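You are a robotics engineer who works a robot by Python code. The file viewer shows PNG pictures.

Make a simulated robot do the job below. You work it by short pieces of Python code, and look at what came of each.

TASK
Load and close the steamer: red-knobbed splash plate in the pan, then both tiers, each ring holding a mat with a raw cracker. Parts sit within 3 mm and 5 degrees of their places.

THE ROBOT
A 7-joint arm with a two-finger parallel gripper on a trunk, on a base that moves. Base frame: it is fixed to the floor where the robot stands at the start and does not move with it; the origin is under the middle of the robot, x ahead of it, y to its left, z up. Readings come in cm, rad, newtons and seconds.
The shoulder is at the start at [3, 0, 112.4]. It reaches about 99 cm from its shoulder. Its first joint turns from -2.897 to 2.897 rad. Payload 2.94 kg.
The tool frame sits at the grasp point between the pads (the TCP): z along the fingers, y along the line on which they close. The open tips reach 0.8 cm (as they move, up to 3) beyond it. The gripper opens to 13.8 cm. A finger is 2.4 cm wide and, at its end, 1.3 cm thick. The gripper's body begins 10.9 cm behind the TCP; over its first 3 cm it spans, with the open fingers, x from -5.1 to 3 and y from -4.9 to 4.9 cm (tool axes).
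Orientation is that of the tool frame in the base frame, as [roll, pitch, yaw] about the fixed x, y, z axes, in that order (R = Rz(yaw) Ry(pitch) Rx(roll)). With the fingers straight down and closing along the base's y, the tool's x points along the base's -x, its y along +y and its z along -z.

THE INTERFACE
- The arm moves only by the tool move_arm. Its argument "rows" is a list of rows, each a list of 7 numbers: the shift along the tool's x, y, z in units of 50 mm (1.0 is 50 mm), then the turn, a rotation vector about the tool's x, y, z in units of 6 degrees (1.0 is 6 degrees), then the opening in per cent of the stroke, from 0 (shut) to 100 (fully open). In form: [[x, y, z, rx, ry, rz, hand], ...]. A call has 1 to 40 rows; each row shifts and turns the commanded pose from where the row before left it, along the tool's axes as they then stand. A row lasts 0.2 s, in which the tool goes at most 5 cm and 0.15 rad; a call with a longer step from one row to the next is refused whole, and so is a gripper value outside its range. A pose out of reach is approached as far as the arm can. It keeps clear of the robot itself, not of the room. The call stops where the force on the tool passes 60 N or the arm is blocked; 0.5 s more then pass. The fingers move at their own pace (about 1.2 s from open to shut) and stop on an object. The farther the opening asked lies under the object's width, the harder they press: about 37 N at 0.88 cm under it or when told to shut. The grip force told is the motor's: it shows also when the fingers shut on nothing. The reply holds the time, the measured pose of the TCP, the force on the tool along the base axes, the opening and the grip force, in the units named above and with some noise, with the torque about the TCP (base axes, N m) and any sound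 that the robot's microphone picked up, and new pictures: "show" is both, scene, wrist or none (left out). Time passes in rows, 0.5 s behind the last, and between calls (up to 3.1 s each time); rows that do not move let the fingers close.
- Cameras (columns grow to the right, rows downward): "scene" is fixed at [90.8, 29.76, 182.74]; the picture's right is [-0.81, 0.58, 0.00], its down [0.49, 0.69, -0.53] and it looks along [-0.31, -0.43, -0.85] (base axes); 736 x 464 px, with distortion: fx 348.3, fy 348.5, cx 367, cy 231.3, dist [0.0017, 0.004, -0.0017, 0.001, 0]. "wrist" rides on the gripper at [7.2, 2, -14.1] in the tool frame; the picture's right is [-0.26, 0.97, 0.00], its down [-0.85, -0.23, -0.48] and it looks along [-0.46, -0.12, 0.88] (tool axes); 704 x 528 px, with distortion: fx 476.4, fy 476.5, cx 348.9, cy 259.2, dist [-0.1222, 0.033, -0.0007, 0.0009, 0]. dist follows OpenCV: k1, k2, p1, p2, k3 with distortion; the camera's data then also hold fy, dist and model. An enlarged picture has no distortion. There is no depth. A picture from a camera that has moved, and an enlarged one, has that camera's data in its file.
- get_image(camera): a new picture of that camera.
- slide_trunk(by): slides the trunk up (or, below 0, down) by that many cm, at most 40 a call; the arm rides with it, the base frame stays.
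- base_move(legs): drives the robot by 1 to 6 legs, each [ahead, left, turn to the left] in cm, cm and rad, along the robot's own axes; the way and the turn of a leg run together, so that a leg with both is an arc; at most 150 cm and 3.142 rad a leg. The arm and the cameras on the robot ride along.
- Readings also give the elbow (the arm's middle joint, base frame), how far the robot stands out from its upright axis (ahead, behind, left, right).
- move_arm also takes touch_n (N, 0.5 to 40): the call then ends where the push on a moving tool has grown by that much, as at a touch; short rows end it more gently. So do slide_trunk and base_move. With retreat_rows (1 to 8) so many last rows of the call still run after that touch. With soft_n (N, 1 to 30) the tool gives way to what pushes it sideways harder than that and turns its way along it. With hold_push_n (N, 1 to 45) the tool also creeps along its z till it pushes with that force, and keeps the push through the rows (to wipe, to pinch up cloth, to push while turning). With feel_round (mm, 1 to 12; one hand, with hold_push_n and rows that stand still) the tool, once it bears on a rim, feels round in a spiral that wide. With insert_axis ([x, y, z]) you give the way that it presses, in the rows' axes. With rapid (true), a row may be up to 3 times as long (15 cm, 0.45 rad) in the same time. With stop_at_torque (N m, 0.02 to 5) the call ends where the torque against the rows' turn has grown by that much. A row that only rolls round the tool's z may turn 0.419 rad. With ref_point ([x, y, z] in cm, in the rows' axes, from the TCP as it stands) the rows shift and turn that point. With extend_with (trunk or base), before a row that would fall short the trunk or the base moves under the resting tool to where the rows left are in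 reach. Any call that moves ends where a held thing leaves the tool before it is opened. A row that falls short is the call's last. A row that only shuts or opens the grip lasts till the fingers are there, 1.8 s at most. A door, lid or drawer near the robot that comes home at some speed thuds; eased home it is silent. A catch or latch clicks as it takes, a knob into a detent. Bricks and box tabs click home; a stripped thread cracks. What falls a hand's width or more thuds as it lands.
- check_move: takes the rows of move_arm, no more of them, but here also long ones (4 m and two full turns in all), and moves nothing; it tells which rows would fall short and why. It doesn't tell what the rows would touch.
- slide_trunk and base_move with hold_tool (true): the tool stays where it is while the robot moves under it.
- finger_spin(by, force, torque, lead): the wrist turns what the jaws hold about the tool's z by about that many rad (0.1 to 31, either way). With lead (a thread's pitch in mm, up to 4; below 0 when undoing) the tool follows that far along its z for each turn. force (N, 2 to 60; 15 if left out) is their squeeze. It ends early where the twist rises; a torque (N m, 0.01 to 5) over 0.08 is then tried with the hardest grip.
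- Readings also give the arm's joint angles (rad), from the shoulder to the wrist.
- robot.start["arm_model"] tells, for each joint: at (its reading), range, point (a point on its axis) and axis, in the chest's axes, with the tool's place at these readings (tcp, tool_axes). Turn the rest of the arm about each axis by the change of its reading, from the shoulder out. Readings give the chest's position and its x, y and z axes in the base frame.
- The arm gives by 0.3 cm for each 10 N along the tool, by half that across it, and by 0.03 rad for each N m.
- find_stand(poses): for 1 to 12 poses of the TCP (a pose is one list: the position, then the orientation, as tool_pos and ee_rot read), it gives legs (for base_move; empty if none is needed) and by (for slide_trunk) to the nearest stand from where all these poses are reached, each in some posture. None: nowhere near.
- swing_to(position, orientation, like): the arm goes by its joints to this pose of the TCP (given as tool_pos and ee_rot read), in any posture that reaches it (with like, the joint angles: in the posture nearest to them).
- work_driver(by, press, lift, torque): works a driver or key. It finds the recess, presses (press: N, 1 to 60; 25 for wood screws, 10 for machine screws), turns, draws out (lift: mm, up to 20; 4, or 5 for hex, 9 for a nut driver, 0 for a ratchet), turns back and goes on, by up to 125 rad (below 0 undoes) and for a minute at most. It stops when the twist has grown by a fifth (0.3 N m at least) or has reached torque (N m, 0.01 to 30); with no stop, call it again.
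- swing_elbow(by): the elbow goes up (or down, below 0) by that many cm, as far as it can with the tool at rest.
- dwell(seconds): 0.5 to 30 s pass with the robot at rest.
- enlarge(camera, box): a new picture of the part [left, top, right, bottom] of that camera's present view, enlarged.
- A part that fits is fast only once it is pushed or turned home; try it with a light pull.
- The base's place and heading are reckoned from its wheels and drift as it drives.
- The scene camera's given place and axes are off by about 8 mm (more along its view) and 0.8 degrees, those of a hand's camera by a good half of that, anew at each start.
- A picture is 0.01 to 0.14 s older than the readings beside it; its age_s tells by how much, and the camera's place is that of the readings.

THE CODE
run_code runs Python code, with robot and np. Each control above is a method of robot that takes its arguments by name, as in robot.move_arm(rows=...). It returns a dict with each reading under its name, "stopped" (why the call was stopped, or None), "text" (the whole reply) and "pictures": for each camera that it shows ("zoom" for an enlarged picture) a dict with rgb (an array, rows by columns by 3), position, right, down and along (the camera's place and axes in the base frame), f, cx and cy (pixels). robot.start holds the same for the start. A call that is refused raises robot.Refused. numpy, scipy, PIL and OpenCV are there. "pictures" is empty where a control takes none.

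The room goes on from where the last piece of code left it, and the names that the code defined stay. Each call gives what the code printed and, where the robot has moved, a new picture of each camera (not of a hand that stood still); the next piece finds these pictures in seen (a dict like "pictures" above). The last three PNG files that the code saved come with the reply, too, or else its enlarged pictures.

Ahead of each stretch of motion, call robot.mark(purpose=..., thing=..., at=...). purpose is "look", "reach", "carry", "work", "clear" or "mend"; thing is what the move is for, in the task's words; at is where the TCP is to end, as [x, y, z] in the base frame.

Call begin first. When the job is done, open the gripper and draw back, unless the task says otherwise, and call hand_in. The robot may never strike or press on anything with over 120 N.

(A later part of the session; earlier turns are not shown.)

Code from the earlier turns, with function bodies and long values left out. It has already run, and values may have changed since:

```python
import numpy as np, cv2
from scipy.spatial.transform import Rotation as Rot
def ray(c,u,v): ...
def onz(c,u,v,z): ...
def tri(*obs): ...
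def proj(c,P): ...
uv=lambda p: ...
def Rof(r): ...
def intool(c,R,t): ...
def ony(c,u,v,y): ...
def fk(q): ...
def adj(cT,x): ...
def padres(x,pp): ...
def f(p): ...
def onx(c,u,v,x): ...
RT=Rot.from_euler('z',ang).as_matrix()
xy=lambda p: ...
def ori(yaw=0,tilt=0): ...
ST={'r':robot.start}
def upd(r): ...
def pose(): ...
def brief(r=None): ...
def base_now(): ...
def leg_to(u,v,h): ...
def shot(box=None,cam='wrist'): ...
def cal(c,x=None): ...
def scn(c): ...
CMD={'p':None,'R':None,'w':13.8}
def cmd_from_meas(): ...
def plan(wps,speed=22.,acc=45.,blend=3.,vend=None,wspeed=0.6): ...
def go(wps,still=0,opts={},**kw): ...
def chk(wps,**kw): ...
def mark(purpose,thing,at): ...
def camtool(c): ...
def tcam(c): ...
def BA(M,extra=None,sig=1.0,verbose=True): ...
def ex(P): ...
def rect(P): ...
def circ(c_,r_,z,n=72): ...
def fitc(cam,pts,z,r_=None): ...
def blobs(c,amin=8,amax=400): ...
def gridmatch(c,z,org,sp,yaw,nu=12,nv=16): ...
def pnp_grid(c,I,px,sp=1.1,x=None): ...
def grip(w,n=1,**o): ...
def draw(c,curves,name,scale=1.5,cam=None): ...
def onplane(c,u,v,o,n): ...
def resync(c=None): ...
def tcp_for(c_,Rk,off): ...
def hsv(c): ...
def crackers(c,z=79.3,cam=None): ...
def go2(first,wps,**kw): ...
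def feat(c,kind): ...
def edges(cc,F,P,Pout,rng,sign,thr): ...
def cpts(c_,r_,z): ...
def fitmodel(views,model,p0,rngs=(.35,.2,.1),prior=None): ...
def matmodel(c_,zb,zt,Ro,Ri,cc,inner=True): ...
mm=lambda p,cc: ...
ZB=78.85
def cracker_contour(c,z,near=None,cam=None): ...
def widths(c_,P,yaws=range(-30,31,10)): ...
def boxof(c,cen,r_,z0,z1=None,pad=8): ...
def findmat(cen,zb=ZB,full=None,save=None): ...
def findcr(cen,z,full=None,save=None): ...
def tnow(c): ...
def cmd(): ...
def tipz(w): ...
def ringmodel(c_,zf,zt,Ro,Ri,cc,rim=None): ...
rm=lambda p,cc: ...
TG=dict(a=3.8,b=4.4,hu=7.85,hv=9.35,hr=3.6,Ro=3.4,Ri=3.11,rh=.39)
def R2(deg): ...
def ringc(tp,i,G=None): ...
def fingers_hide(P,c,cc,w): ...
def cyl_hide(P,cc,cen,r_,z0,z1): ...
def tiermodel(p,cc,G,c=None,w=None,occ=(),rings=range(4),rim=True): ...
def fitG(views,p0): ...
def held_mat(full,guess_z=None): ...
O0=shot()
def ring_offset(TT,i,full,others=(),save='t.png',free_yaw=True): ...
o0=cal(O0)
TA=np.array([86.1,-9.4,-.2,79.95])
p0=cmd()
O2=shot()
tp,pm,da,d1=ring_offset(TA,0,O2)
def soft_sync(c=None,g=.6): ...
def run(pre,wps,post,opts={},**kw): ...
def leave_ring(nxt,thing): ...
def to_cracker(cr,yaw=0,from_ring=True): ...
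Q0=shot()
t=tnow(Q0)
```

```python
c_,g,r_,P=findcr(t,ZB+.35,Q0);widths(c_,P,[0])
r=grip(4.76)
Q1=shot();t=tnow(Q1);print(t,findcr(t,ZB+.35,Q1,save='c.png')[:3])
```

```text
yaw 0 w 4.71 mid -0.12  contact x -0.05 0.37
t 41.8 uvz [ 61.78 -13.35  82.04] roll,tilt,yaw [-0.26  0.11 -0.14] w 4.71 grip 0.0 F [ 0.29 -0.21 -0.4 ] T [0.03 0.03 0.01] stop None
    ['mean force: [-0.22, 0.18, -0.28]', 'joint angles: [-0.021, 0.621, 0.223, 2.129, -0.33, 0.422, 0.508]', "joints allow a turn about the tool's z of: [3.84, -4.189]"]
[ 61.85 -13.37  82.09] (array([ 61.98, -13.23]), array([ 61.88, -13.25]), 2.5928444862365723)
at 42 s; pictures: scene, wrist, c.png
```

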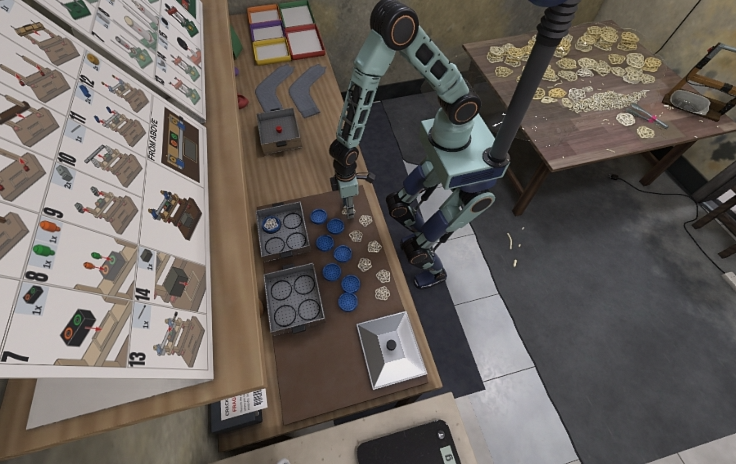

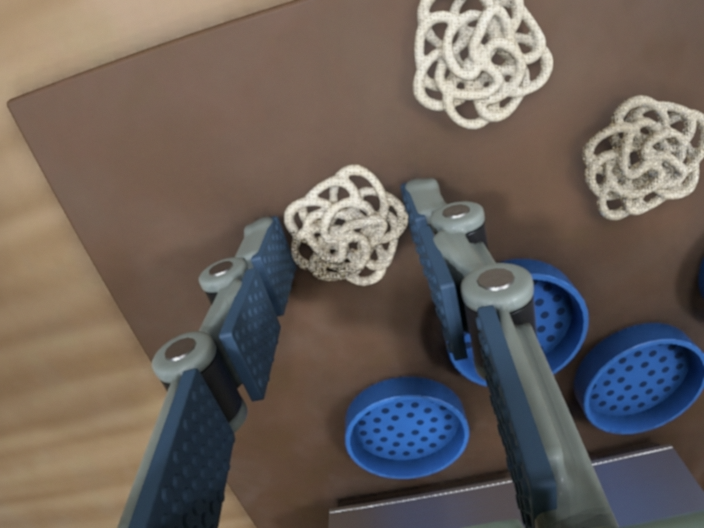

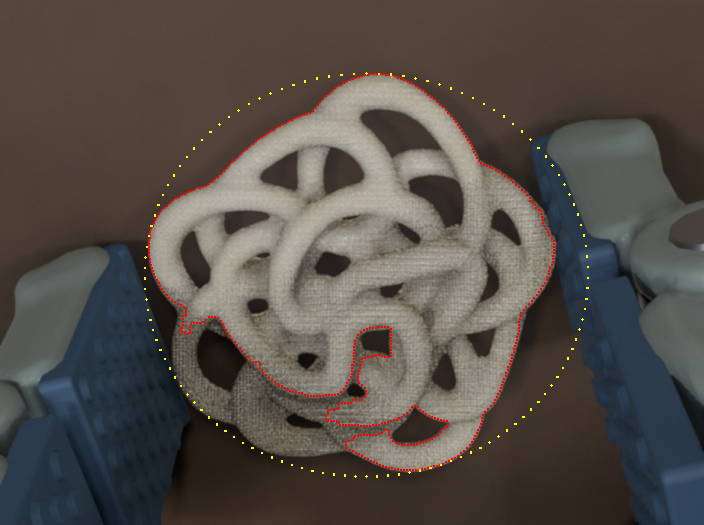

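```python
def cracker_contour(c,z,near=None,cam=None):
    cc=cam or cal(c);rgb=cv2.GaussianBlur(c['rgb'].astype(np.float32),(0,0),1.8);H=cv2.cvtColor(rgb.astype(np.uint8),cv2.COLOR_RGB2HSV)
    m=((H[...,1]<np.where(H[...,2]>100,62,76))&(H[...,2]>42)&(rgb[...,0]>=rgb[...,2]+2)&(rgb[...,0]>=rgb[...,1]+1)&(rgb[...,0]-rgb[...,1]<0.16*rgb[...,0])).astype(np.uint8)
    m=cv2.morphologyEx(m,cv2.MORPH_OPEN,np.ones((7,7)));m=cv2.morphologyEx(m,cv2.MORPH_CLOSE,np.ones((7,7)))
    ct=max(cv2.findContours(m,cv2.RETR_EXTERNAL,cv2.CHAIN_APPROX_NONE)[0],key=cv2.contourArea)[::3,0].astype(float)
    P=np.array([onz(cc,*p,z)[:2] for p in ct],np.float32);(cx,cy),r_=cv2.minEnclosingCircle(P);return np.array([cx,cy]),r_,P
def carry_cracker(mat,yaw=None):
    full=shot();t=tnow(full);soft_sync(full);c_,g,r_,P=findcr(t,ZB+.35,full,save='c.png');cen=.6*c_+.4*g
    m,info,_=findmat(mat,full=full);Rt=RT.T@camtool(full)[1];off=Rt.T@np.r_[cen-t[:2],0]
    print('cracker',c_,g,round(r_,2),'mat',m,info,'in hand',off);assert np.abs(off).max()<.45 and 2.35<r_<2.72 and info[0]>60
    p0=cmd();Rk=CMD['R'] if yaw is None else ori(yaw,0);d=m-t[:2]-(RT.T@Rk@off)[:2];tg=np.r_[p0[:2]+d,83.5]
    mark('carry','raw cracker',tg-[0,0,.3])
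    r=run(None,[(np.r_[p0[:2],85.4],None,None),(np.r_[tg[:2],85.4],Rk,None),(tg,None,None)],None,speed=16,blend=[2.4,1.8])
    full=shot();t=tnow(full);m,info,_=findmat(m,full=full,save='m.png');d=m-t[:2]-(RT.T@camtool(full)[1]@off)[:2]
    print('over mat: offset',d,info,'z',t[2],pose()[0][2]);return d,m,(t[2]+pose()[0][2])/2
r=grip(4.42);assert 3<r['grasp_force']<14
d,m2,zz=carry_cracker((73.1,-13.4))
```

```text
t 42.4 uvz [ 61.78 -13.35  82.05] roll,tilt,yaw [-0.26  0.11 -0.14] w 4.71 grip 6.8 F [0.37 0.14 0.  ] T [ 0.   -0.03 -0.01] stop None
    ['mean force: [-0.33, -0.21, 0.16]', 'joint angles: [-0.021, 0.621, 0.223, 2.129, -0.33, 0.422, 0.508]', "joints allow a turn about the tool's z of: [3.84, -4.189]"]
cracker [ 61.99 -13.24] [ 62.  -13.4] 2.63 mat [ 73.15 -13.39] (126, 218, 0.022) in hand [-0.15  0.06 -0.  ]
t 44.4 at [ 72.96 -13.41  83.41] err [ 0.    0.02 -0.09] w 4.71 grip 6.5 F [ 0.71 -0.48 -0.6 ] q4 1.73  []
over mat: offset [-0.15 -0.07] (141, 153, 0.006) z 83.37431686230234 83.41
at 44 s; pictures: scene, wrist, c.png, m.png
```

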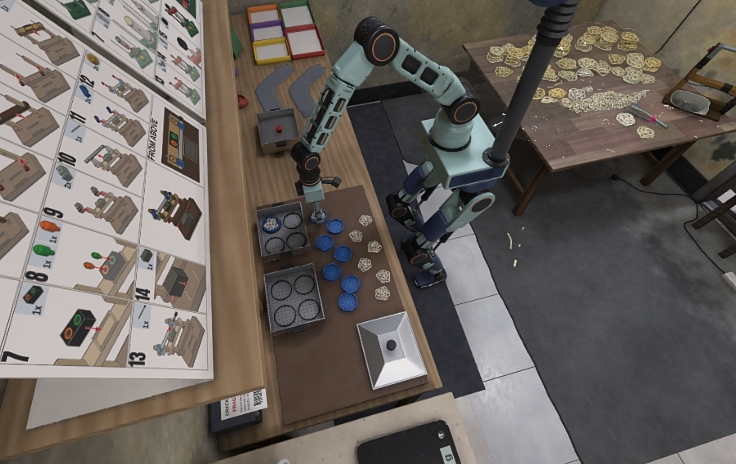

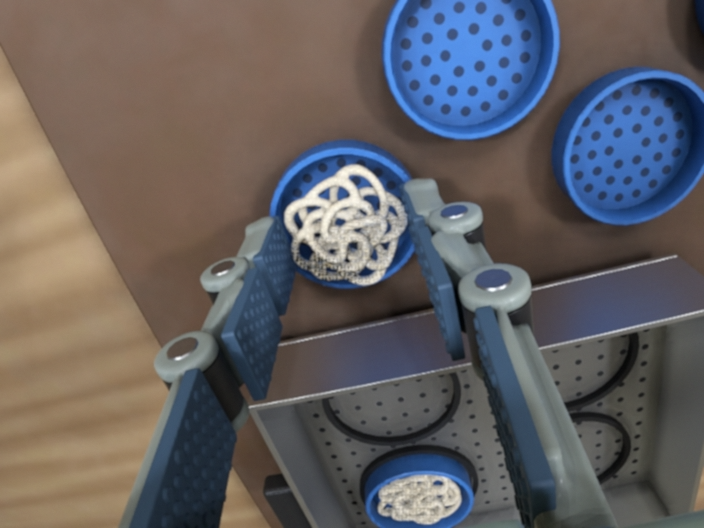

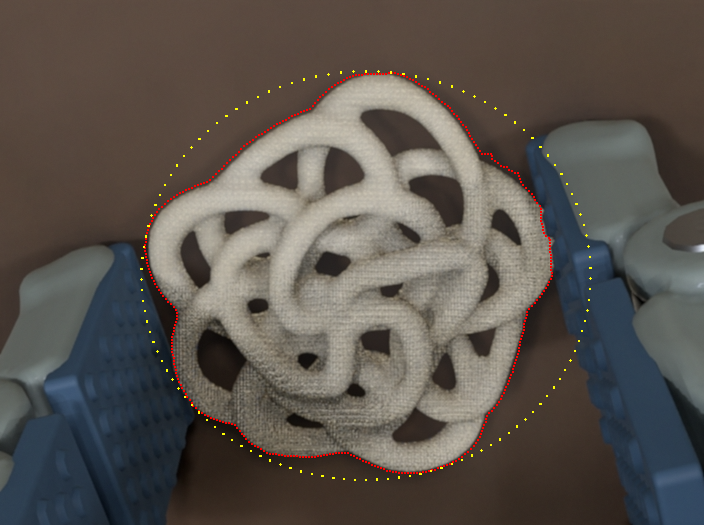

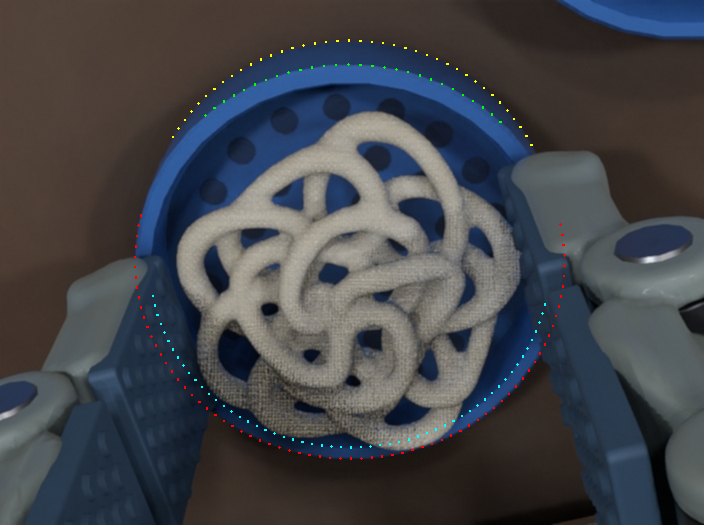

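```python
def drop_cracker(d,m,zz):
    p0=cmd();r=run(None,[(p0+[*d,83.17-zz],None,None)],6.9,speed=3)
    full=shot();m,info,z=findmat(m,full=full);c_,g,r_,P=findcr(m,ZB+.6,full,save='c.png')
    print('in mat: circle',c_-m,'centroid',g-m,'r %.2f'%r_,info);assert np.linalg.norm(c_-m)<.33 and r_<2.7
    return m,full
def grip_mat(m,full,yaw=None):
    t=tnow(full);p0=cmd();d=np.r_[m-t[:2],82.4-(t[2]+pose()[0][2])/2];mark('reach','mat with raw cracker',p0+d)
    r=run(None,[(p0+d,None if yaw is None else ori(yaw,0),None)],5.7,speed=5);assert 5<r['grasp_force']<15 and abs(r['width']-6)<.12
def carry_mat(TT,i,others):
    full=shot();pm,info,_=held_mat(full);t,R=camtool(full);MO=R.T@(xy(pm)-t);print('mat in hand',MO,info);assert 3.2<MO[2]<3.75 and np.abs(MO[:2]).max()<.35
    Rk=ori([35,-35,-35,35][i],0);tg=tcp_for((*ringc(TT,i),80.75),Rk,MO);soft_sync(full);p0=cmd();mark('carry','mat with raw cracker',tg-[0,0,.7])
    r=run(None,[(np.r_[p0[:2],88.8],None,None),(np.r_[tg[:2],88.8],Rk,None),(tg,None,None)],None,blend=[3.5,1.6],vend=7,speed=20)
    return ring_offset(TT,i,shot(),others)
m2,full=drop_cracker(d,m2,zz);grip_mat(m2,full)
tp,pm,da,d1=carry_mat(TA,1,[0])
```

```text
t 45.3 at [ 72.92 -13.58  83.2 ] err [ 0.11 -0.07 -0.08] w 6.93 grip 0.1 F [-0.55 -0.53 -0.1 ] q4 1.73  []
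in mat: circle [ 0.12 -0.12] centroid [ 0.11 -0.24] r 2.53 (124, 171, 0.019)
t 46.5 at [ 73.02 -13.35  82.28] err [ 0.03  0.02 -0.16] w 6.0 grip 8.1 F [ 0.3  -0.53 -0.1 ] q4 1.72  []
mat in hand [ 0.08 -0.    3.36] (141, 146, 0.004)
t 49.6 at [89.88 -5.16 84.22] err [-0.01 -0.01  0.11] w 6.0 grip 8.2 F [-0.43 -0.27 -0.2 ] q4 0.64  []
mat [89.83 -5.22 80.78] (147, 147, 0.006) tier [86.17 -9.46 -0.16 79.86] (564, 618, 0.01) offset all [0.07 0.05] own ring [0.07 0.05] (67, 69, 0.005) height over floor 0.92
at 50 s; pictures: scene, wrist, c.png, t.png
```

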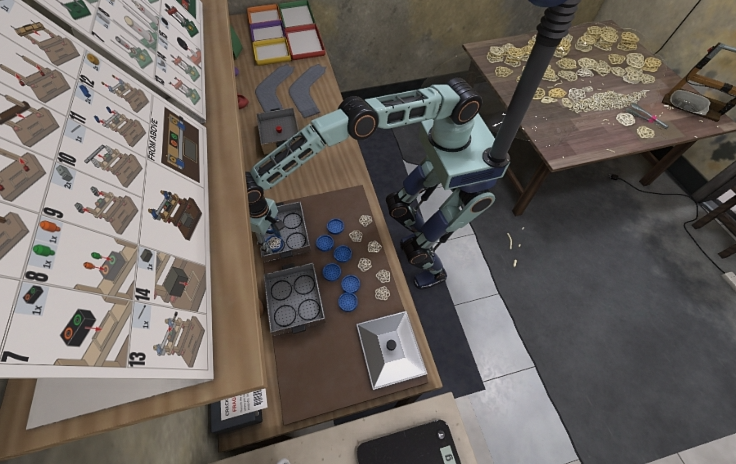

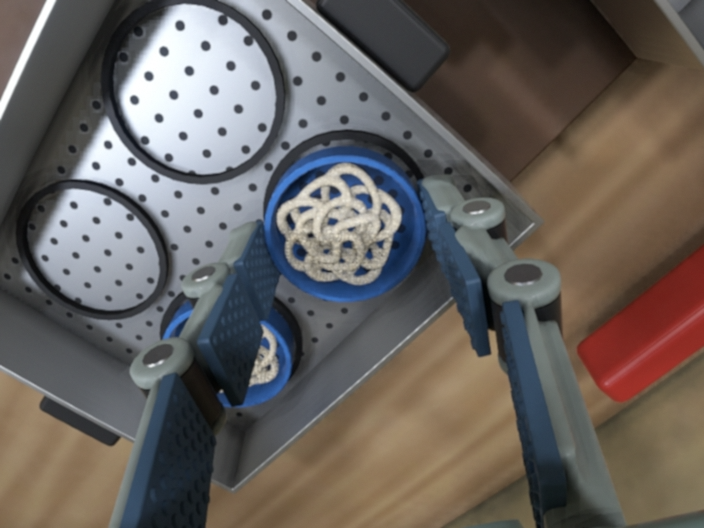

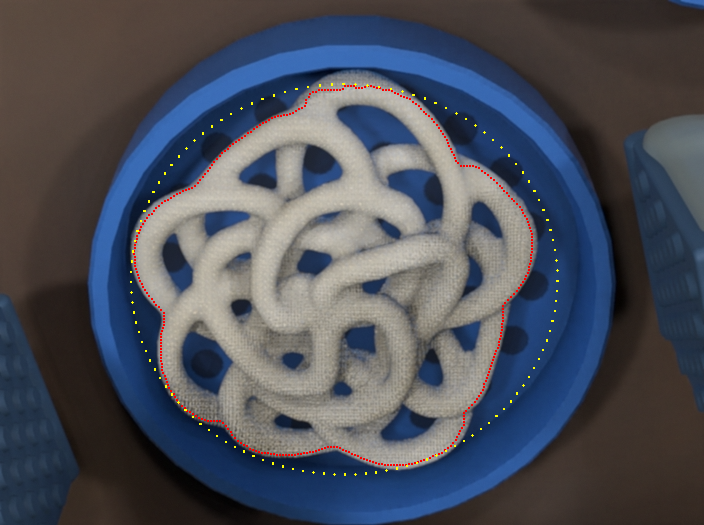

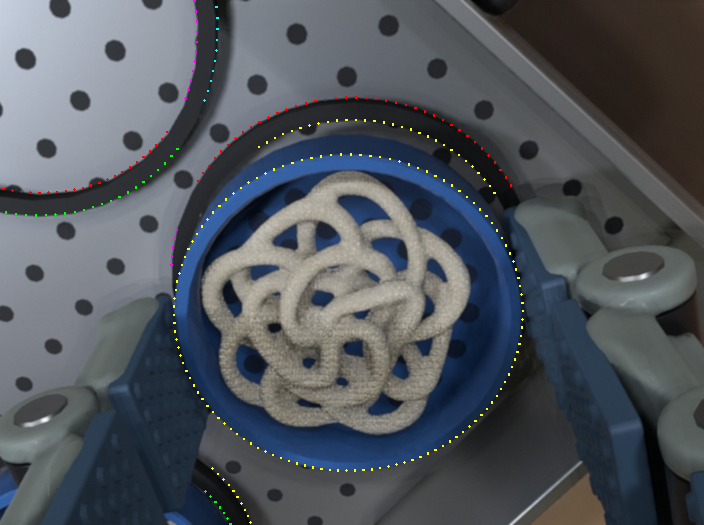

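```python
def cr_in_mat(full,pm,save='c.png'):
    z=shot(boxof(full,pm,3.2,pm[2],pm[2]+1.2));cc=cal(z);rgb=cv2.GaussianBlur(z['rgb'].astype(np.float32),(0,0),1.2)
    bl=(rgb[...,2]-rgb[...,0])/(rgb.sum(2)+10);m=(bl<0.10).astype(np.uint8)
    roi=np.zeros_like(m);cv2.fillPoly(roi,[proj(cc,cpts(pm,2.86,pm[2]+1.22)).astype(np.int32)],1);m&=roi
    m=cv2.morphologyEx(m,cv2.MORPH_OPEN,np.ones((5,5)))
    ct=max(cv2.findContours(m,cv2.RETR_EXTERNAL,cv2.CHAIN_APPROX_NONE)[0],key=cv2.contourArea)[::3,0].astype(float);zc=pm[2]+.6
    P=np.array([onz(cc,*p,zc)[:2] for p in ct],np.float32);(cx,cy),r_=cv2.minEnclosingCircle(P);mo=cv2.moments(cv2.convexHull(P));g=np.array([mo['m10'],mo['m01']])/mo['m00'];H=cv2.convexHull(P)[:,0]
    if save: draw(z,[np.c_[P,np.full(len(P),zc)],cpts(pm,2.8,zc),cpts(pm,.03,zc),cpts(g,.03,zc)],save,1)
    print('cracker off mat centre: circle',np.array([cx,cy])-pm[:2],'centroid',g-pm[:2],'|%.2f|'%np.linalg.norm(g-pm[:2]),'box',(H.max(0)+H.min(0))/2-pm[:2],'r %.2f'%r_,'max %.2f'%np.linalg.norm(P-pm[:2],axis=1).max())
    return g-pm[:2]
full=shot();cr_in_mat(full,pm)
```

```text
cracker off mat centre: circle [-0.01 -0.1 ] centroid [-0.07 -0.24] |0.25| box [ 0.   -0.25] r 2.62 max 2.72
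at 50 s; pictures: c.png
```

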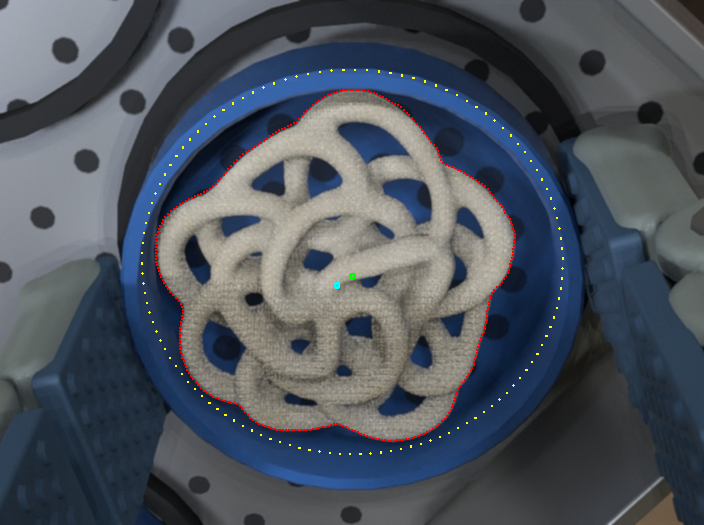

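```python
def seat_mat(TT,i,others,tp,pm,d):
    p0=cmd();r=run(None,[(p0+[*d*.8,-.2],None,None),(p0+[*d*.8,-(pm[2]-tp[3]-.06)],None,None)],None,speed=2,blend=.1,opts=dict(touch_n=3))
    full=shot();o=ring_offset(TT,i,full,others);return o,full
(tp,pm,da,d1),full=seat_mat(TA,1,[0],tp,pm,np.array([.04,.07]))
cr_in_mat(full,pm)
```

```text
t 50.6 at [89.88 -5.14 83.35] err [-0.04 -0.04  0.1 ] w 6.0 grip 7.5 F [ 0.23 -0.34  2.  ] q4 0.63  []
mat [89.95 -5.21 80.01] (135, 143, 0.01) tier [86.25 -9.52 -0.19 79.85] (525, 567, 0.009) offset all [ 0.02 -0.02] own ring [ 0.02 -0.02] (44, 44, 0.004) height over floor 0.16
cracker off mat centre: circle [-0.02 -0.11] centroid [-0.08 -0.24] |0.26| box [-0.01 -0.26] r 2.63 max 2.74
at 51 s; pictures: scene, wrist, t.png, c.png
```

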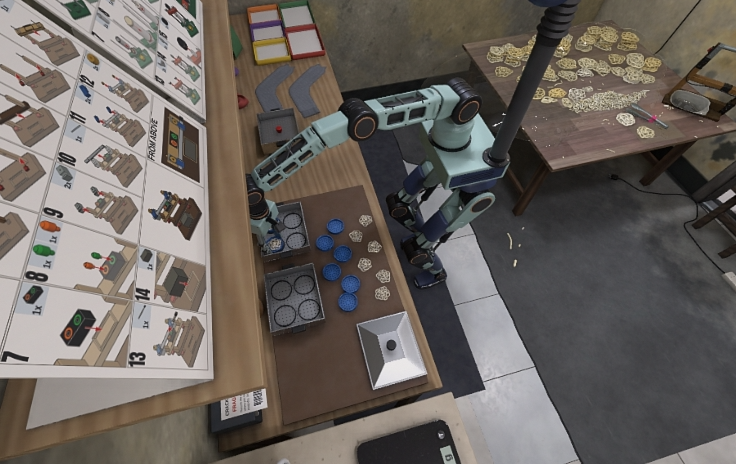

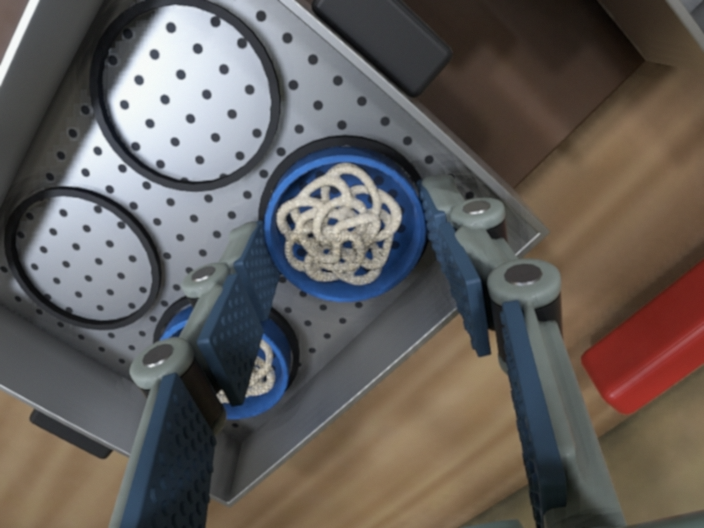

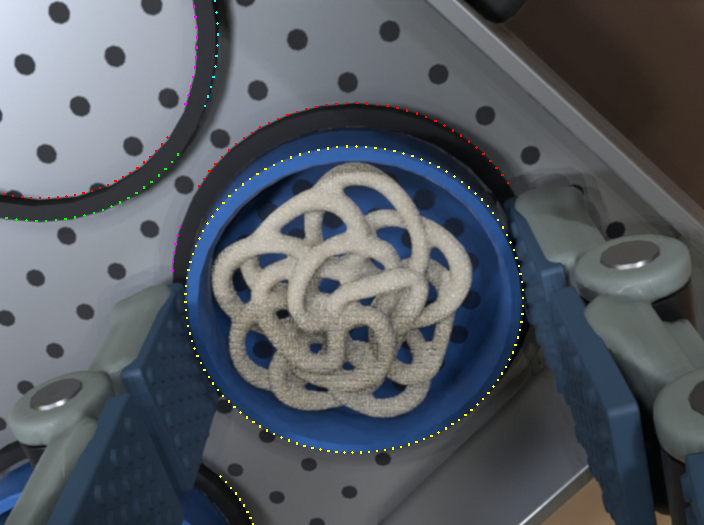

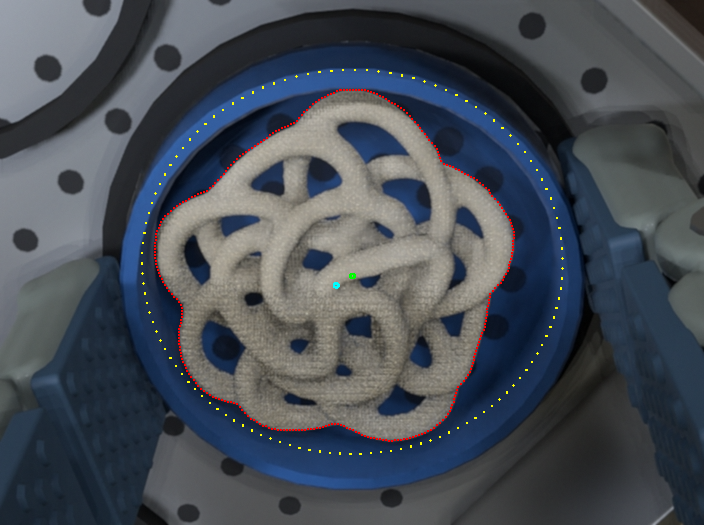

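```python
def grip_cracker():
    full=shot();t=tnow(full);c_,g,r_,P=findcr(t,ZB+.35,full,save='c.png');Rt=RT.T@camtool(full)[1]
    Q=(P-t[:2])@Rt[:2,:2];S=Q[np.abs(Q[:,0])<1.15];w=S[:,1].max()-S[:,1].min();print('cracker',c_-t[:2],g-t[:2],'r %.2f width %.2f'%(r_,w),'contacts',S[S[:,1].argmax()],S[S[:,1].argmin()])
    assert 2.35<r_<2.75 and np.abs(c_-t[:2]).max()<.5 and 4.2<w<5.3
    r=upd(robot.move_arm(rows=[[0,0,0,0,0,0,float(w-.32)/13.8*100]]));CMD['w']=w-.32;print('w',r['width'],'grip',r['grasp_force'])
    if r['grasp_force']<3:
        w=CMD['w']-.31;r=upd(robot.move_arm(rows=[[0,0,0,0,0,0,float(w)/13.8*100]]));CMD['w']=w;print('w',r['width'],'grip',r['grasp_force'])
    assert 3<=r['grasp_force']<15
def over_mat(m,off):
    full=shot();t=tnow(full);z=shot(boxof(full,m,3.5,ZB,ZB+1.2));w=ST['r']['width']
    def mod(p,cc_): return [(a,b,k_&~fingers_hide(a,z,cc_,w),k,s_,th) for a,b,k_,k,s_,th in matmodel(p[:2],p[2],p[2]+1.22,2.995,2.795,cc_)]
    p,info=fitmodel([(z,cal(z))],mod,[m[0],m[1],ZB+.08],rngs=(.4,.2,.1),prior=lambda q:np.array([(q[2]-ZB-.08)*.1]))
    draw(z,[x[0][x[2]] for x in mod(p,cal(z))],'m.png',1)
    d=p[:2]-t[:2]-(RT.T@camtool(full)[1]@off)[:2];print('over mat: offset',d,info,'TCP over mat foot %.2f'%(t[2]-p[2]));return d,p[:2],t[2]-p[2]
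def carry_cracker(mat,yaw=None):
    full=shot();t=tnow(full);soft_sync(full);zc=ZB+.4;c_,g,r_,P=findcr(t,zc,full,save='c.png');cen=.4*c_+.6*g
    m,info,_=findmat(mat,full=full);Rt=RT.T@camtool(full)[1];off=Rt.T@np.r_[cen-t[:2],0]
    print('cracker',c_,g,round(r_,2),'mat',m,info,'in hand',off);assert np.abs(off).max()<.5 and 2.35<r_<2.75 and info[0]>50
    p0=cmd();Rk=CMD['R'] if yaw is None else ori(yaw,0);d=m-t[:2]-(RT.T@Rk@off)[:2];tg=np.r_[p0[:2]+d,83.45]
    mark('carry','raw cracker',tg-[0,0,.3])
    r=run(None,[(np.r_[p0[:2],85.4],None,None),(np.r_[tg[:2],85.4],Rk,None),(tg,None,None)],None,speed=16,blend=[2.4,1.8])
    return off,over_mat(m,off)
soft_sync(full);to_cracker((56.75,-7.55));grip_cracker()
off,(d,m3,hh)=carry_cracker((68,-7.7))
```

```text
t 54.5 at [56.75 -7.7  82.06] err [ 0.   -0.15 -0.04] w 6.45 grip 0.0 F [ 0.21 -0.56 -0.3 ] q4 2.23  []
cracker [0.04 0.19] [0.18 0.07] r 2.66 width 4.97 contacts [-0.85  2.65] [-0.78 -2.32]
w 4.74 grip 1.5
w 4.7 grip 7.9
cracker [56.73 -7.82] [56.85 -7.88] 2.63 mat [68.   -7.74] (182, 219, 0.015) in hand [-0.11 -0.15 -0.  ]
t 58.0 at [67.96 -7.41 83.47] err [0.03 0.11 0.02] w 4.7 grip 9.0 F [-0.56  0.64 -0.2 ] q4 1.86  []
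over mat: offset [-0.1  -0.12] (124, 136, 0.005) TCP over mat foot 4.59
at 58 s; pictures: scene, wrist, c.png, m.png
```

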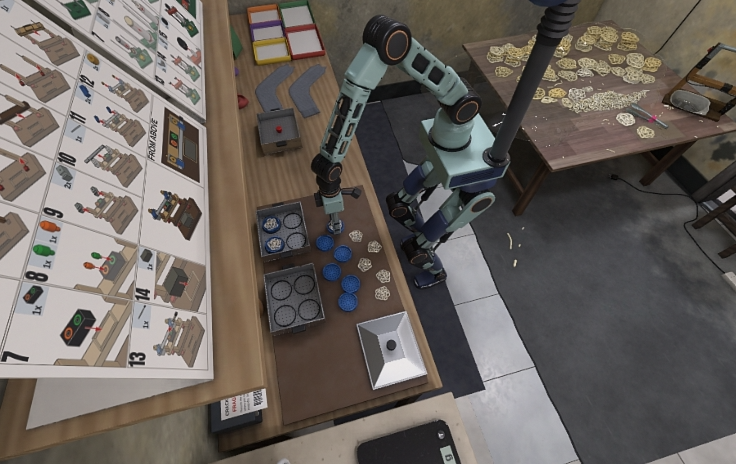

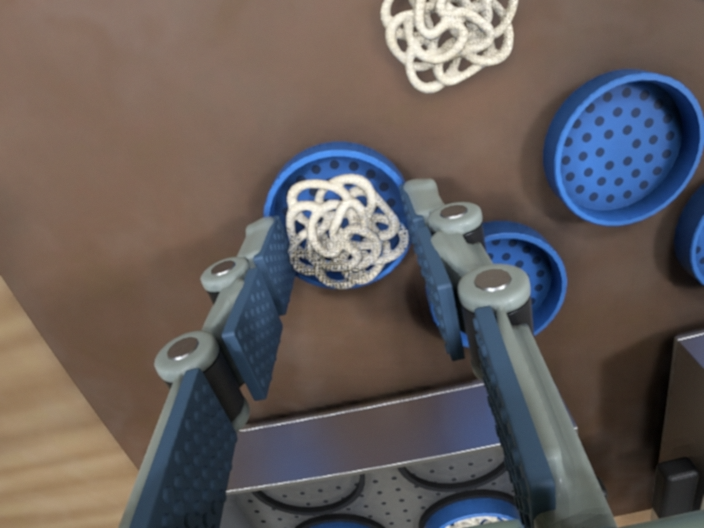

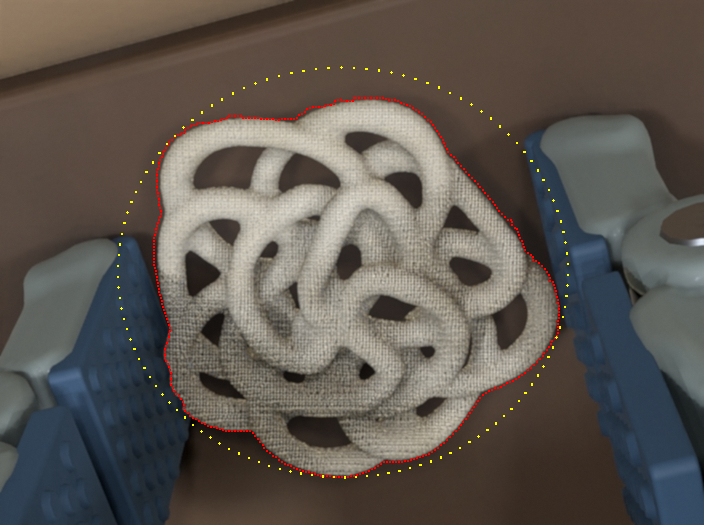

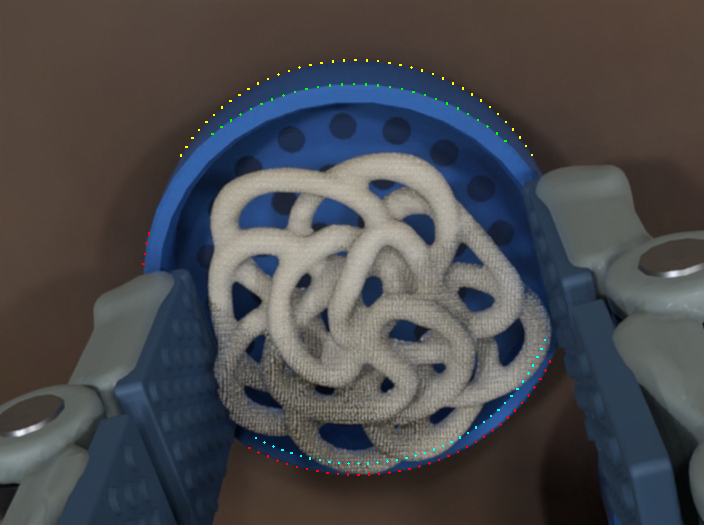

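```python
def drop_cracker(d,m,hh,off,wopen=6.9):
    for k in range(2):
        p0=cmd();r=run(None,[(p0+[*d,min(0,4.32-hh)],None,None)],None,speed=3);d,m,hh=over_mat(m,off)
        if np.linalg.norm(d)<.11: break
    r=upd(robot.move_arm(rows=[[0,0,0,0,0,0,wopen/13.8*100]]));CMD['w']=wopen
    full=shot();z=shot(boxof(full,m,3.5,ZB,ZB+1.2))
    pm,info=fitmodel([(z,cal(z))],lambda p,cc:matmodel(p[:2],p[2],p[2]+1.22,2.995,2.795,cc),[*m,ZB+.08],rngs=(.4,.2,.1));print(pm,info)
    g=cr_in_mat(full,pm);assert np.linalg.norm(g)<.27
    return pm,full
def grip_mat(pm,full,yaw=None):
    t=tnow(full);p0=cmd();d=np.r_[pm[:2]-t[:2],3.5-(t[2]-pm[2])];mark('reach','mat with raw cracker',p0+d)
    r=run(None,[(p0+d,None if yaw is None else ori(yaw,0),None)],5.7,speed=5);assert 5<r['grasp_force']<15 and abs(r['width']-6)<.12
pm,full=drop_cracker(d,m3,hh,off);grip_mat(pm,full)
TA=np.array([86.14,-9.42,-.17,79.9])
tp,pm,da,d1=carry_mat(TA,2,[0,1])
```

```text
t 58.5 at [67.98 -7.56 83.21] err [0.16 0.09 0.03] w 4.7 grip 8.6 F [0.27 1.28 0.6 ] q4 1.86  []
over mat: offset [-0.09  0.02] (135, 142, 0.005) TCP over mat foot 4.37
[67.94 -7.66 78.87] (167, 167, 0.005)
cracker off mat centre: circle [0.07 0.03] centroid [ 0.19 -0.04] |0.20| box [0.16 0.01] r 2.59 max 2.65
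t 60.6 at [67.96 -7.69 82.31] err [ 0.11  0.11 -0.02] w 5.99 grip 9.1 F [ 1.01 -0.69  0.  ] q4 1.87  []
mat in hand [-0.05 -0.01  3.42] (156, 157, 0.005)
t 63.7 at [ 82.39 -13.69  84.12] err [ 0.01 -0.02 -0.05] w 5.99 grip 9.1 F [-0.39  0.18 -0.2 ] q4 1.32  []
mat [ 82.24 -13.74  80.72] (146, 149, 0.006) tier [86.05 -9.53 -0.08 79.86] (380, 429, 0.008) offset all [ 0.09 -0.08] own ring [ 0.1  -0.09] (43, 45, 0.006) height over floor 0.86
at 64 s; pictures: scene, wrist, m.png, c.png, t.png
```

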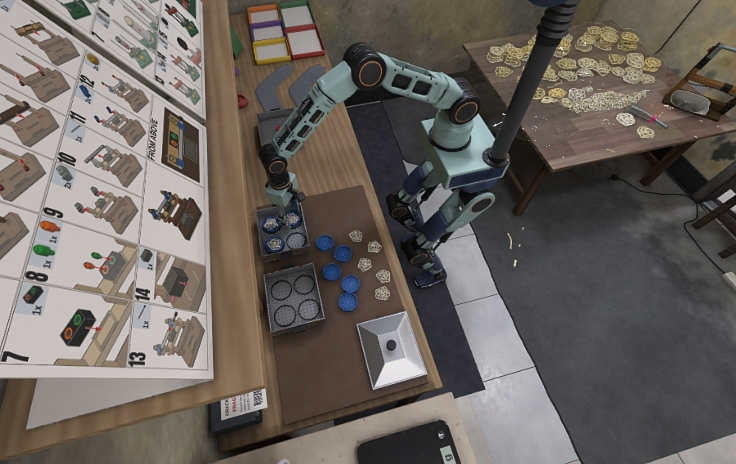

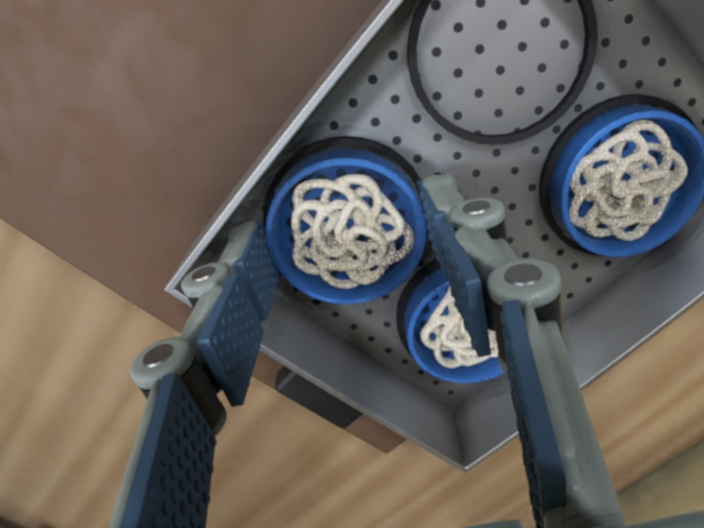

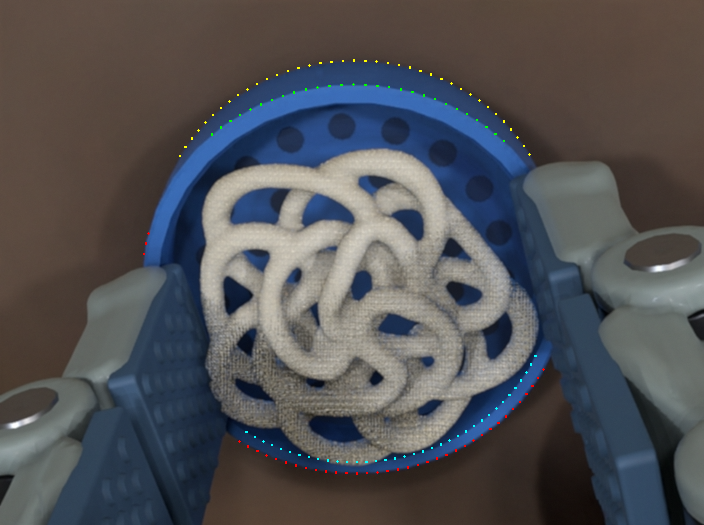

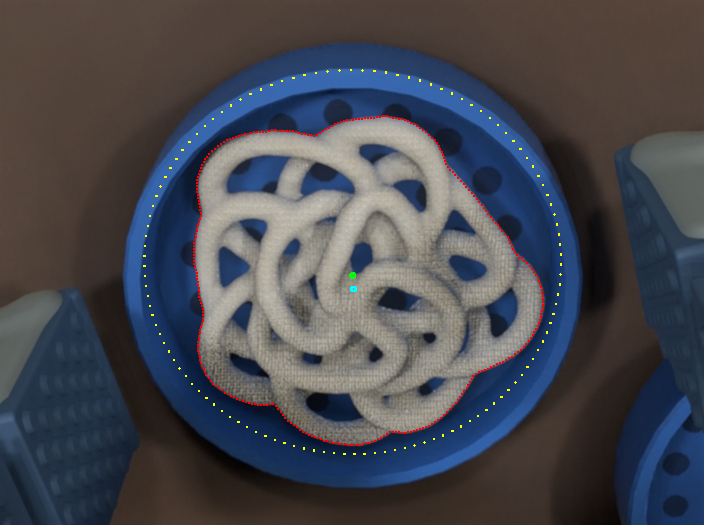

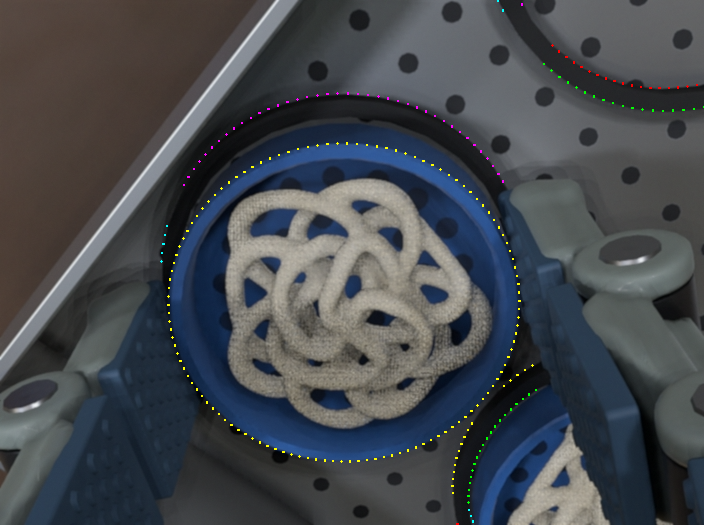

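```python
def survey(full,cen,zb,save=None):
    z=shot(boxof(full,cen,3.5,zb,zb+1.2))
    p,info=fitmodel([(z,cal(z))],lambda p,cc:[x for k_,x in enumerate(matmodel(p[:2],p[2],p[2]+1.22,2.995,2.795,cc)) if k_!=1],[*cen[:2],zb],rngs=(.3,.2,.1),prior=lambda q:np.array([(q[2]-zb)*.2]))
    dv=p-cal(z)['position'];print('mat',p,info,'view slope',dv[:2]/-dv[2]);cr_in_mat(full,p,save);return p
full=shot();survey(full,ringc(tp,1),tp[3]+.12,'c2.png');dv=pm-cal(full)['position'];print('held slope',dv[:2]/-dv[2]);cr_in_mat(full,pm,None)
(tp,pm,da,d1),full=seat_mat(TA,2,[0,1],tp,pm,np.array([.07,-.09]))
```

```text
mat [89.72 -5.23 80.04] (126, 133, 0.008) view slope [0.7  0.15]
cracker off mat centre: circle [ 0.07 -0.02] centroid [ 0.06 -0.08] |0.10| box [ 0.11 -0.17] r 2.61 max 2.68
held slope [ 0.29 -0.34]
cracker off mat centre: circle [0.07 0.01] centroid [ 0.15 -0.11] |0.19| box [ 0.01 -0.17] r 2.62 max 2.69
t 64.6 at [ 82.48 -13.7   83.41] err [0.04 0.05 0.04] w 5.99 grip 8.7 F [-0.22 -0.83  2.7 ] q4 1.31  []
mat [ 82.48 -13.67  79.99] (135, 149, 0.008) tier [86.14 -9.45 -0.17 79.87] (416, 453, 0.007) offset all [-0.06 -0.07] own ring [-0.05 -0.07] (57, 58, 0.006) height over floor 0.13
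at 65 s; pictures: scene, wrist, c2.png, t.png
```

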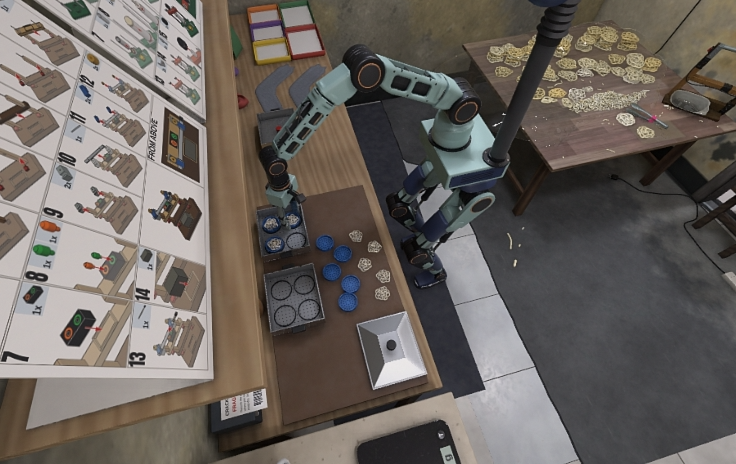

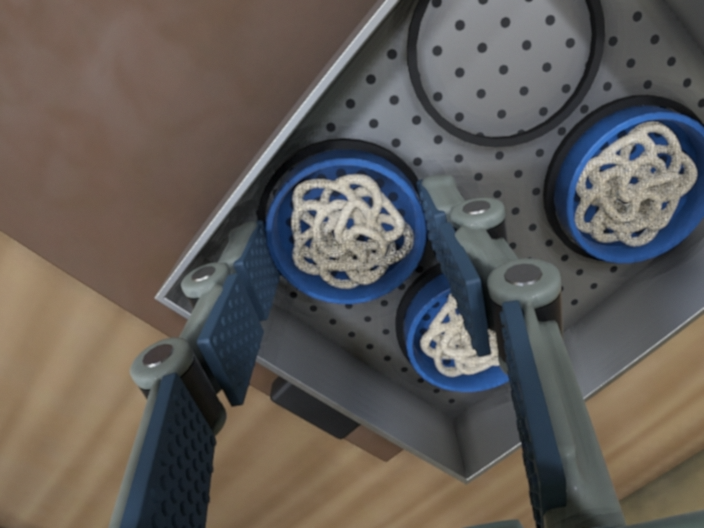

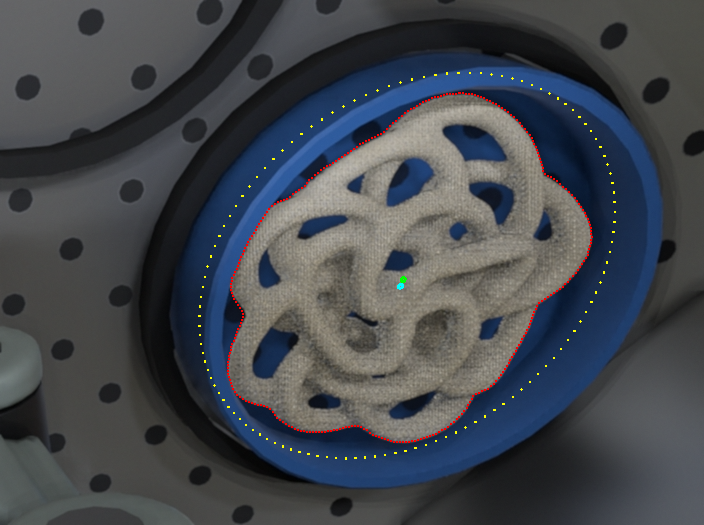

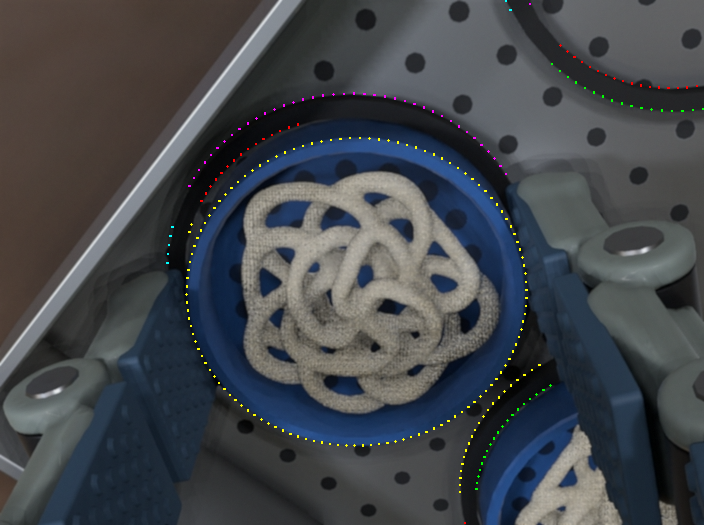

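```python
import re
HC=.58
def cr_in_mat(full,pm,save='c.png',hz=.8):
    z=shot(boxof(full,pm,3.2,pm[2],pm[2]+1.2));cc=cal(z);rgb=cv2.GaussianBlur(z['rgb'].astype(np.float32),(0,0),1.2)
    bl=(rgb[...,2]-rgb[...,0])/(rgb.sum(2)+10);m=(bl<0.10).astype(np.uint8)
    roi=np.zeros_like(m);cv2.fillPoly(roi,[proj(cc,cpts(pm,2.86,pm[2]+1.22)).astype(np.int32)],1);m&=roi
    m=cv2.morphologyEx(m,cv2.MORPH_OPEN,np.ones((5,5)))
    ct=max(cv2.findContours(m,cv2.RETR_EXTERNAL,cv2.CHAIN_APPROX_NONE)[0],key=cv2.contourArea)[::3,0].astype(float);zc=pm[2]+hz
    P=np.array([onz(cc,*p,zc)[:2] for p in ct],np.float32);(cx,cy),r_=cv2.minEnclosingCircle(P);mo=cv2.moments(cv2.convexHull(P));g=np.array([mo['m10'],mo['m01']])/mo['m00']
    if save: draw(z,[np.c_[P,np.full(len(P),zc)],cpts(pm,2.8,zc),cpts(pm,.03,zc),cpts(g,.03,zc)],save,1)
    print('cracker off mat centre: circle',np.array([cx,cy])-pm[:2],'centroid',g-pm[:2],'|%.2f|'%np.linalg.norm(g-pm[:2]),'r %.2f'%r_,'max %.2f'%np.linalg.norm(P-pm[:2],axis=1).max())
    return g-pm[:2]
def grip_cracker():
    full=shot();t=tnow(full);c_,g,r_,P=findcr(t,ZB+HC,full,save='c.png');Rt=RT.T@camtool(full)[1]
    Q=(P-t[:2])@Rt[:2,:2];S=Q[np.abs(Q[:,0])<1.15];w=S[:,1].max()-S[:,1].min();print('cracker',c_-t[:2],g-t[:2],'r %.2f width %.2f'%(r_,w),'contacts',S[S[:,1].argmax()],S[S[:,1].argmin()])
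    assert 2.35<r_<2.75 and np.abs(c_-t[:2]).max()<.5 and 4.2<w<5.3
    r=upd(robot.move_arm(rows=[[0,0,0,0,0,0,float(w-.38)/13.8*100]]));CMD['w']=w-.38;print('w',r['width'],'grip',r['grasp_force'])
    if r['grasp_force']<3:
        w=CMD['w']-.31;r=upd(robot.move_arm(rows=[[0,0,0,0,0,0,float(w)/13.8*100]]));CMD['w']=w;print('w',r['width'],'grip',r['grasp_force'])
    assert 3<=r['grasp_force']<17
def carry_cracker(mat,yaw=None):
    full=shot();t=tnow(full);soft_sync(full);c_,g,r_,P=findcr(t,ZB+HC,full,save='c.png');cen=.4*c_+.6*g
    m,info,_=findmat(mat,ZB+.05,full=full);Rt=RT.T@camtool(full)[1];off=Rt.T@np.r_[cen-t[:2],0]
    print('cracker',c_,g,round(r_,2),'mat',m,info,'in hand',off);assert np.abs(off).max()<.5 and 2.35<r_<2.75 and info[0]>50
    p0=cmd();Rk=CMD['R'] if yaw is None else ori(yaw,0);d=m-t[:2]-(RT.T@Rk@off)[:2];tg=np.r_[p0[:2]+d-[.06,0],83.45]
    mark('carry','raw cracker',tg-[0,0,.3])
    r=run(None,[(np.r_[p0[:2],85.4],None,None),(np.r_[tg[:2],85.4],Rk,None),(tg,None,None)],None,speed=16,blend=[2.4,1.8])
    return off,over_mat(m,off)
soft_sync(full);to_cracker((61.85,-1.9));grip_cracker()
off,(d,m4,hh)=carry_cracker((73.1,-1.9))
pm,full=drop_cracker(d,m4,hh,off);grip_mat(pm,full)
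tp,pm,da,d1=carry_mat(TA,3,[0,1,2])
```

```text
t 68.0 at [61.74 -1.96 82.02] err [-0.11 -0.06 -0.08] w 6.43 grip 0.2 F [ 0.4   0.36 -0.6 ] q4 2.00  []
cracker [0.08 0.09] [0.02 0.01] r 2.56 width 4.82 contacts [0.61 2.47] [-0.08 -2.35]
w 4.72 grip 7.5
cracker [61.8  -1.99] [61.7 -2.1] 2.59 mat [72.85 -2.01] (219, 219, 0.007) in hand [-0.08 -0.03 -0.  ]
t 70.8 at [72.81 -1.82 83.32] err [ 0.    0.09 -0.13] w 4.72 grip 7.8 F [ 1.04  0.93 -2.1 ] q4 1.60  []
over mat: offset [0.12 0.  ] (132, 136, 0.005) TCP over mat foot 4.41
t 71.3 at [72.95 -1.76 83.32] err [ 0.02  0.15 -0.04] w 4.72 grip 8.2 F [-0.33  0.3   0.6 ] q4 1.60  []
over mat: offset [ 0.01 -0.04] (134, 139, 0.005) TCP over mat foot 4.35
[72.96 -2.06 78.92] (164, 164, 0.005)
cracker off mat centre: circle [0.07 0.05] centroid [-0.   -0.03] |0.03| r 2.55 max 2.58
t 73.4 at [73.19 -1.93 82.6 ] err [0.18 0.06 0.09] w 6.0 grip 10.4 F [0.21 0.29 0.4 ] q4 1.59  []
mat in hand [ 0.1  -0.01  3.64] (149, 149, 0.005)
t 76.3 at [82.71 -5.23 84.29] err [ 0.19 -0.19 -0.1 ] w 6.0 grip 10.6 F [-0.32 -0.01 -0.7 ] q4 1.20  []
mat [82.33 -5.05 80.45] (162, 178, 0.007) tier [86.   -9.25 -0.15 79.63] (308, 351, 0.011) offset all [-0.03  0.1 ] own ring [-0.03  0.11] (34, 35, 0.004) height over floor 0.82
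at 76 s; pictures: scene, wrist, m.png, c.png, t.png
```

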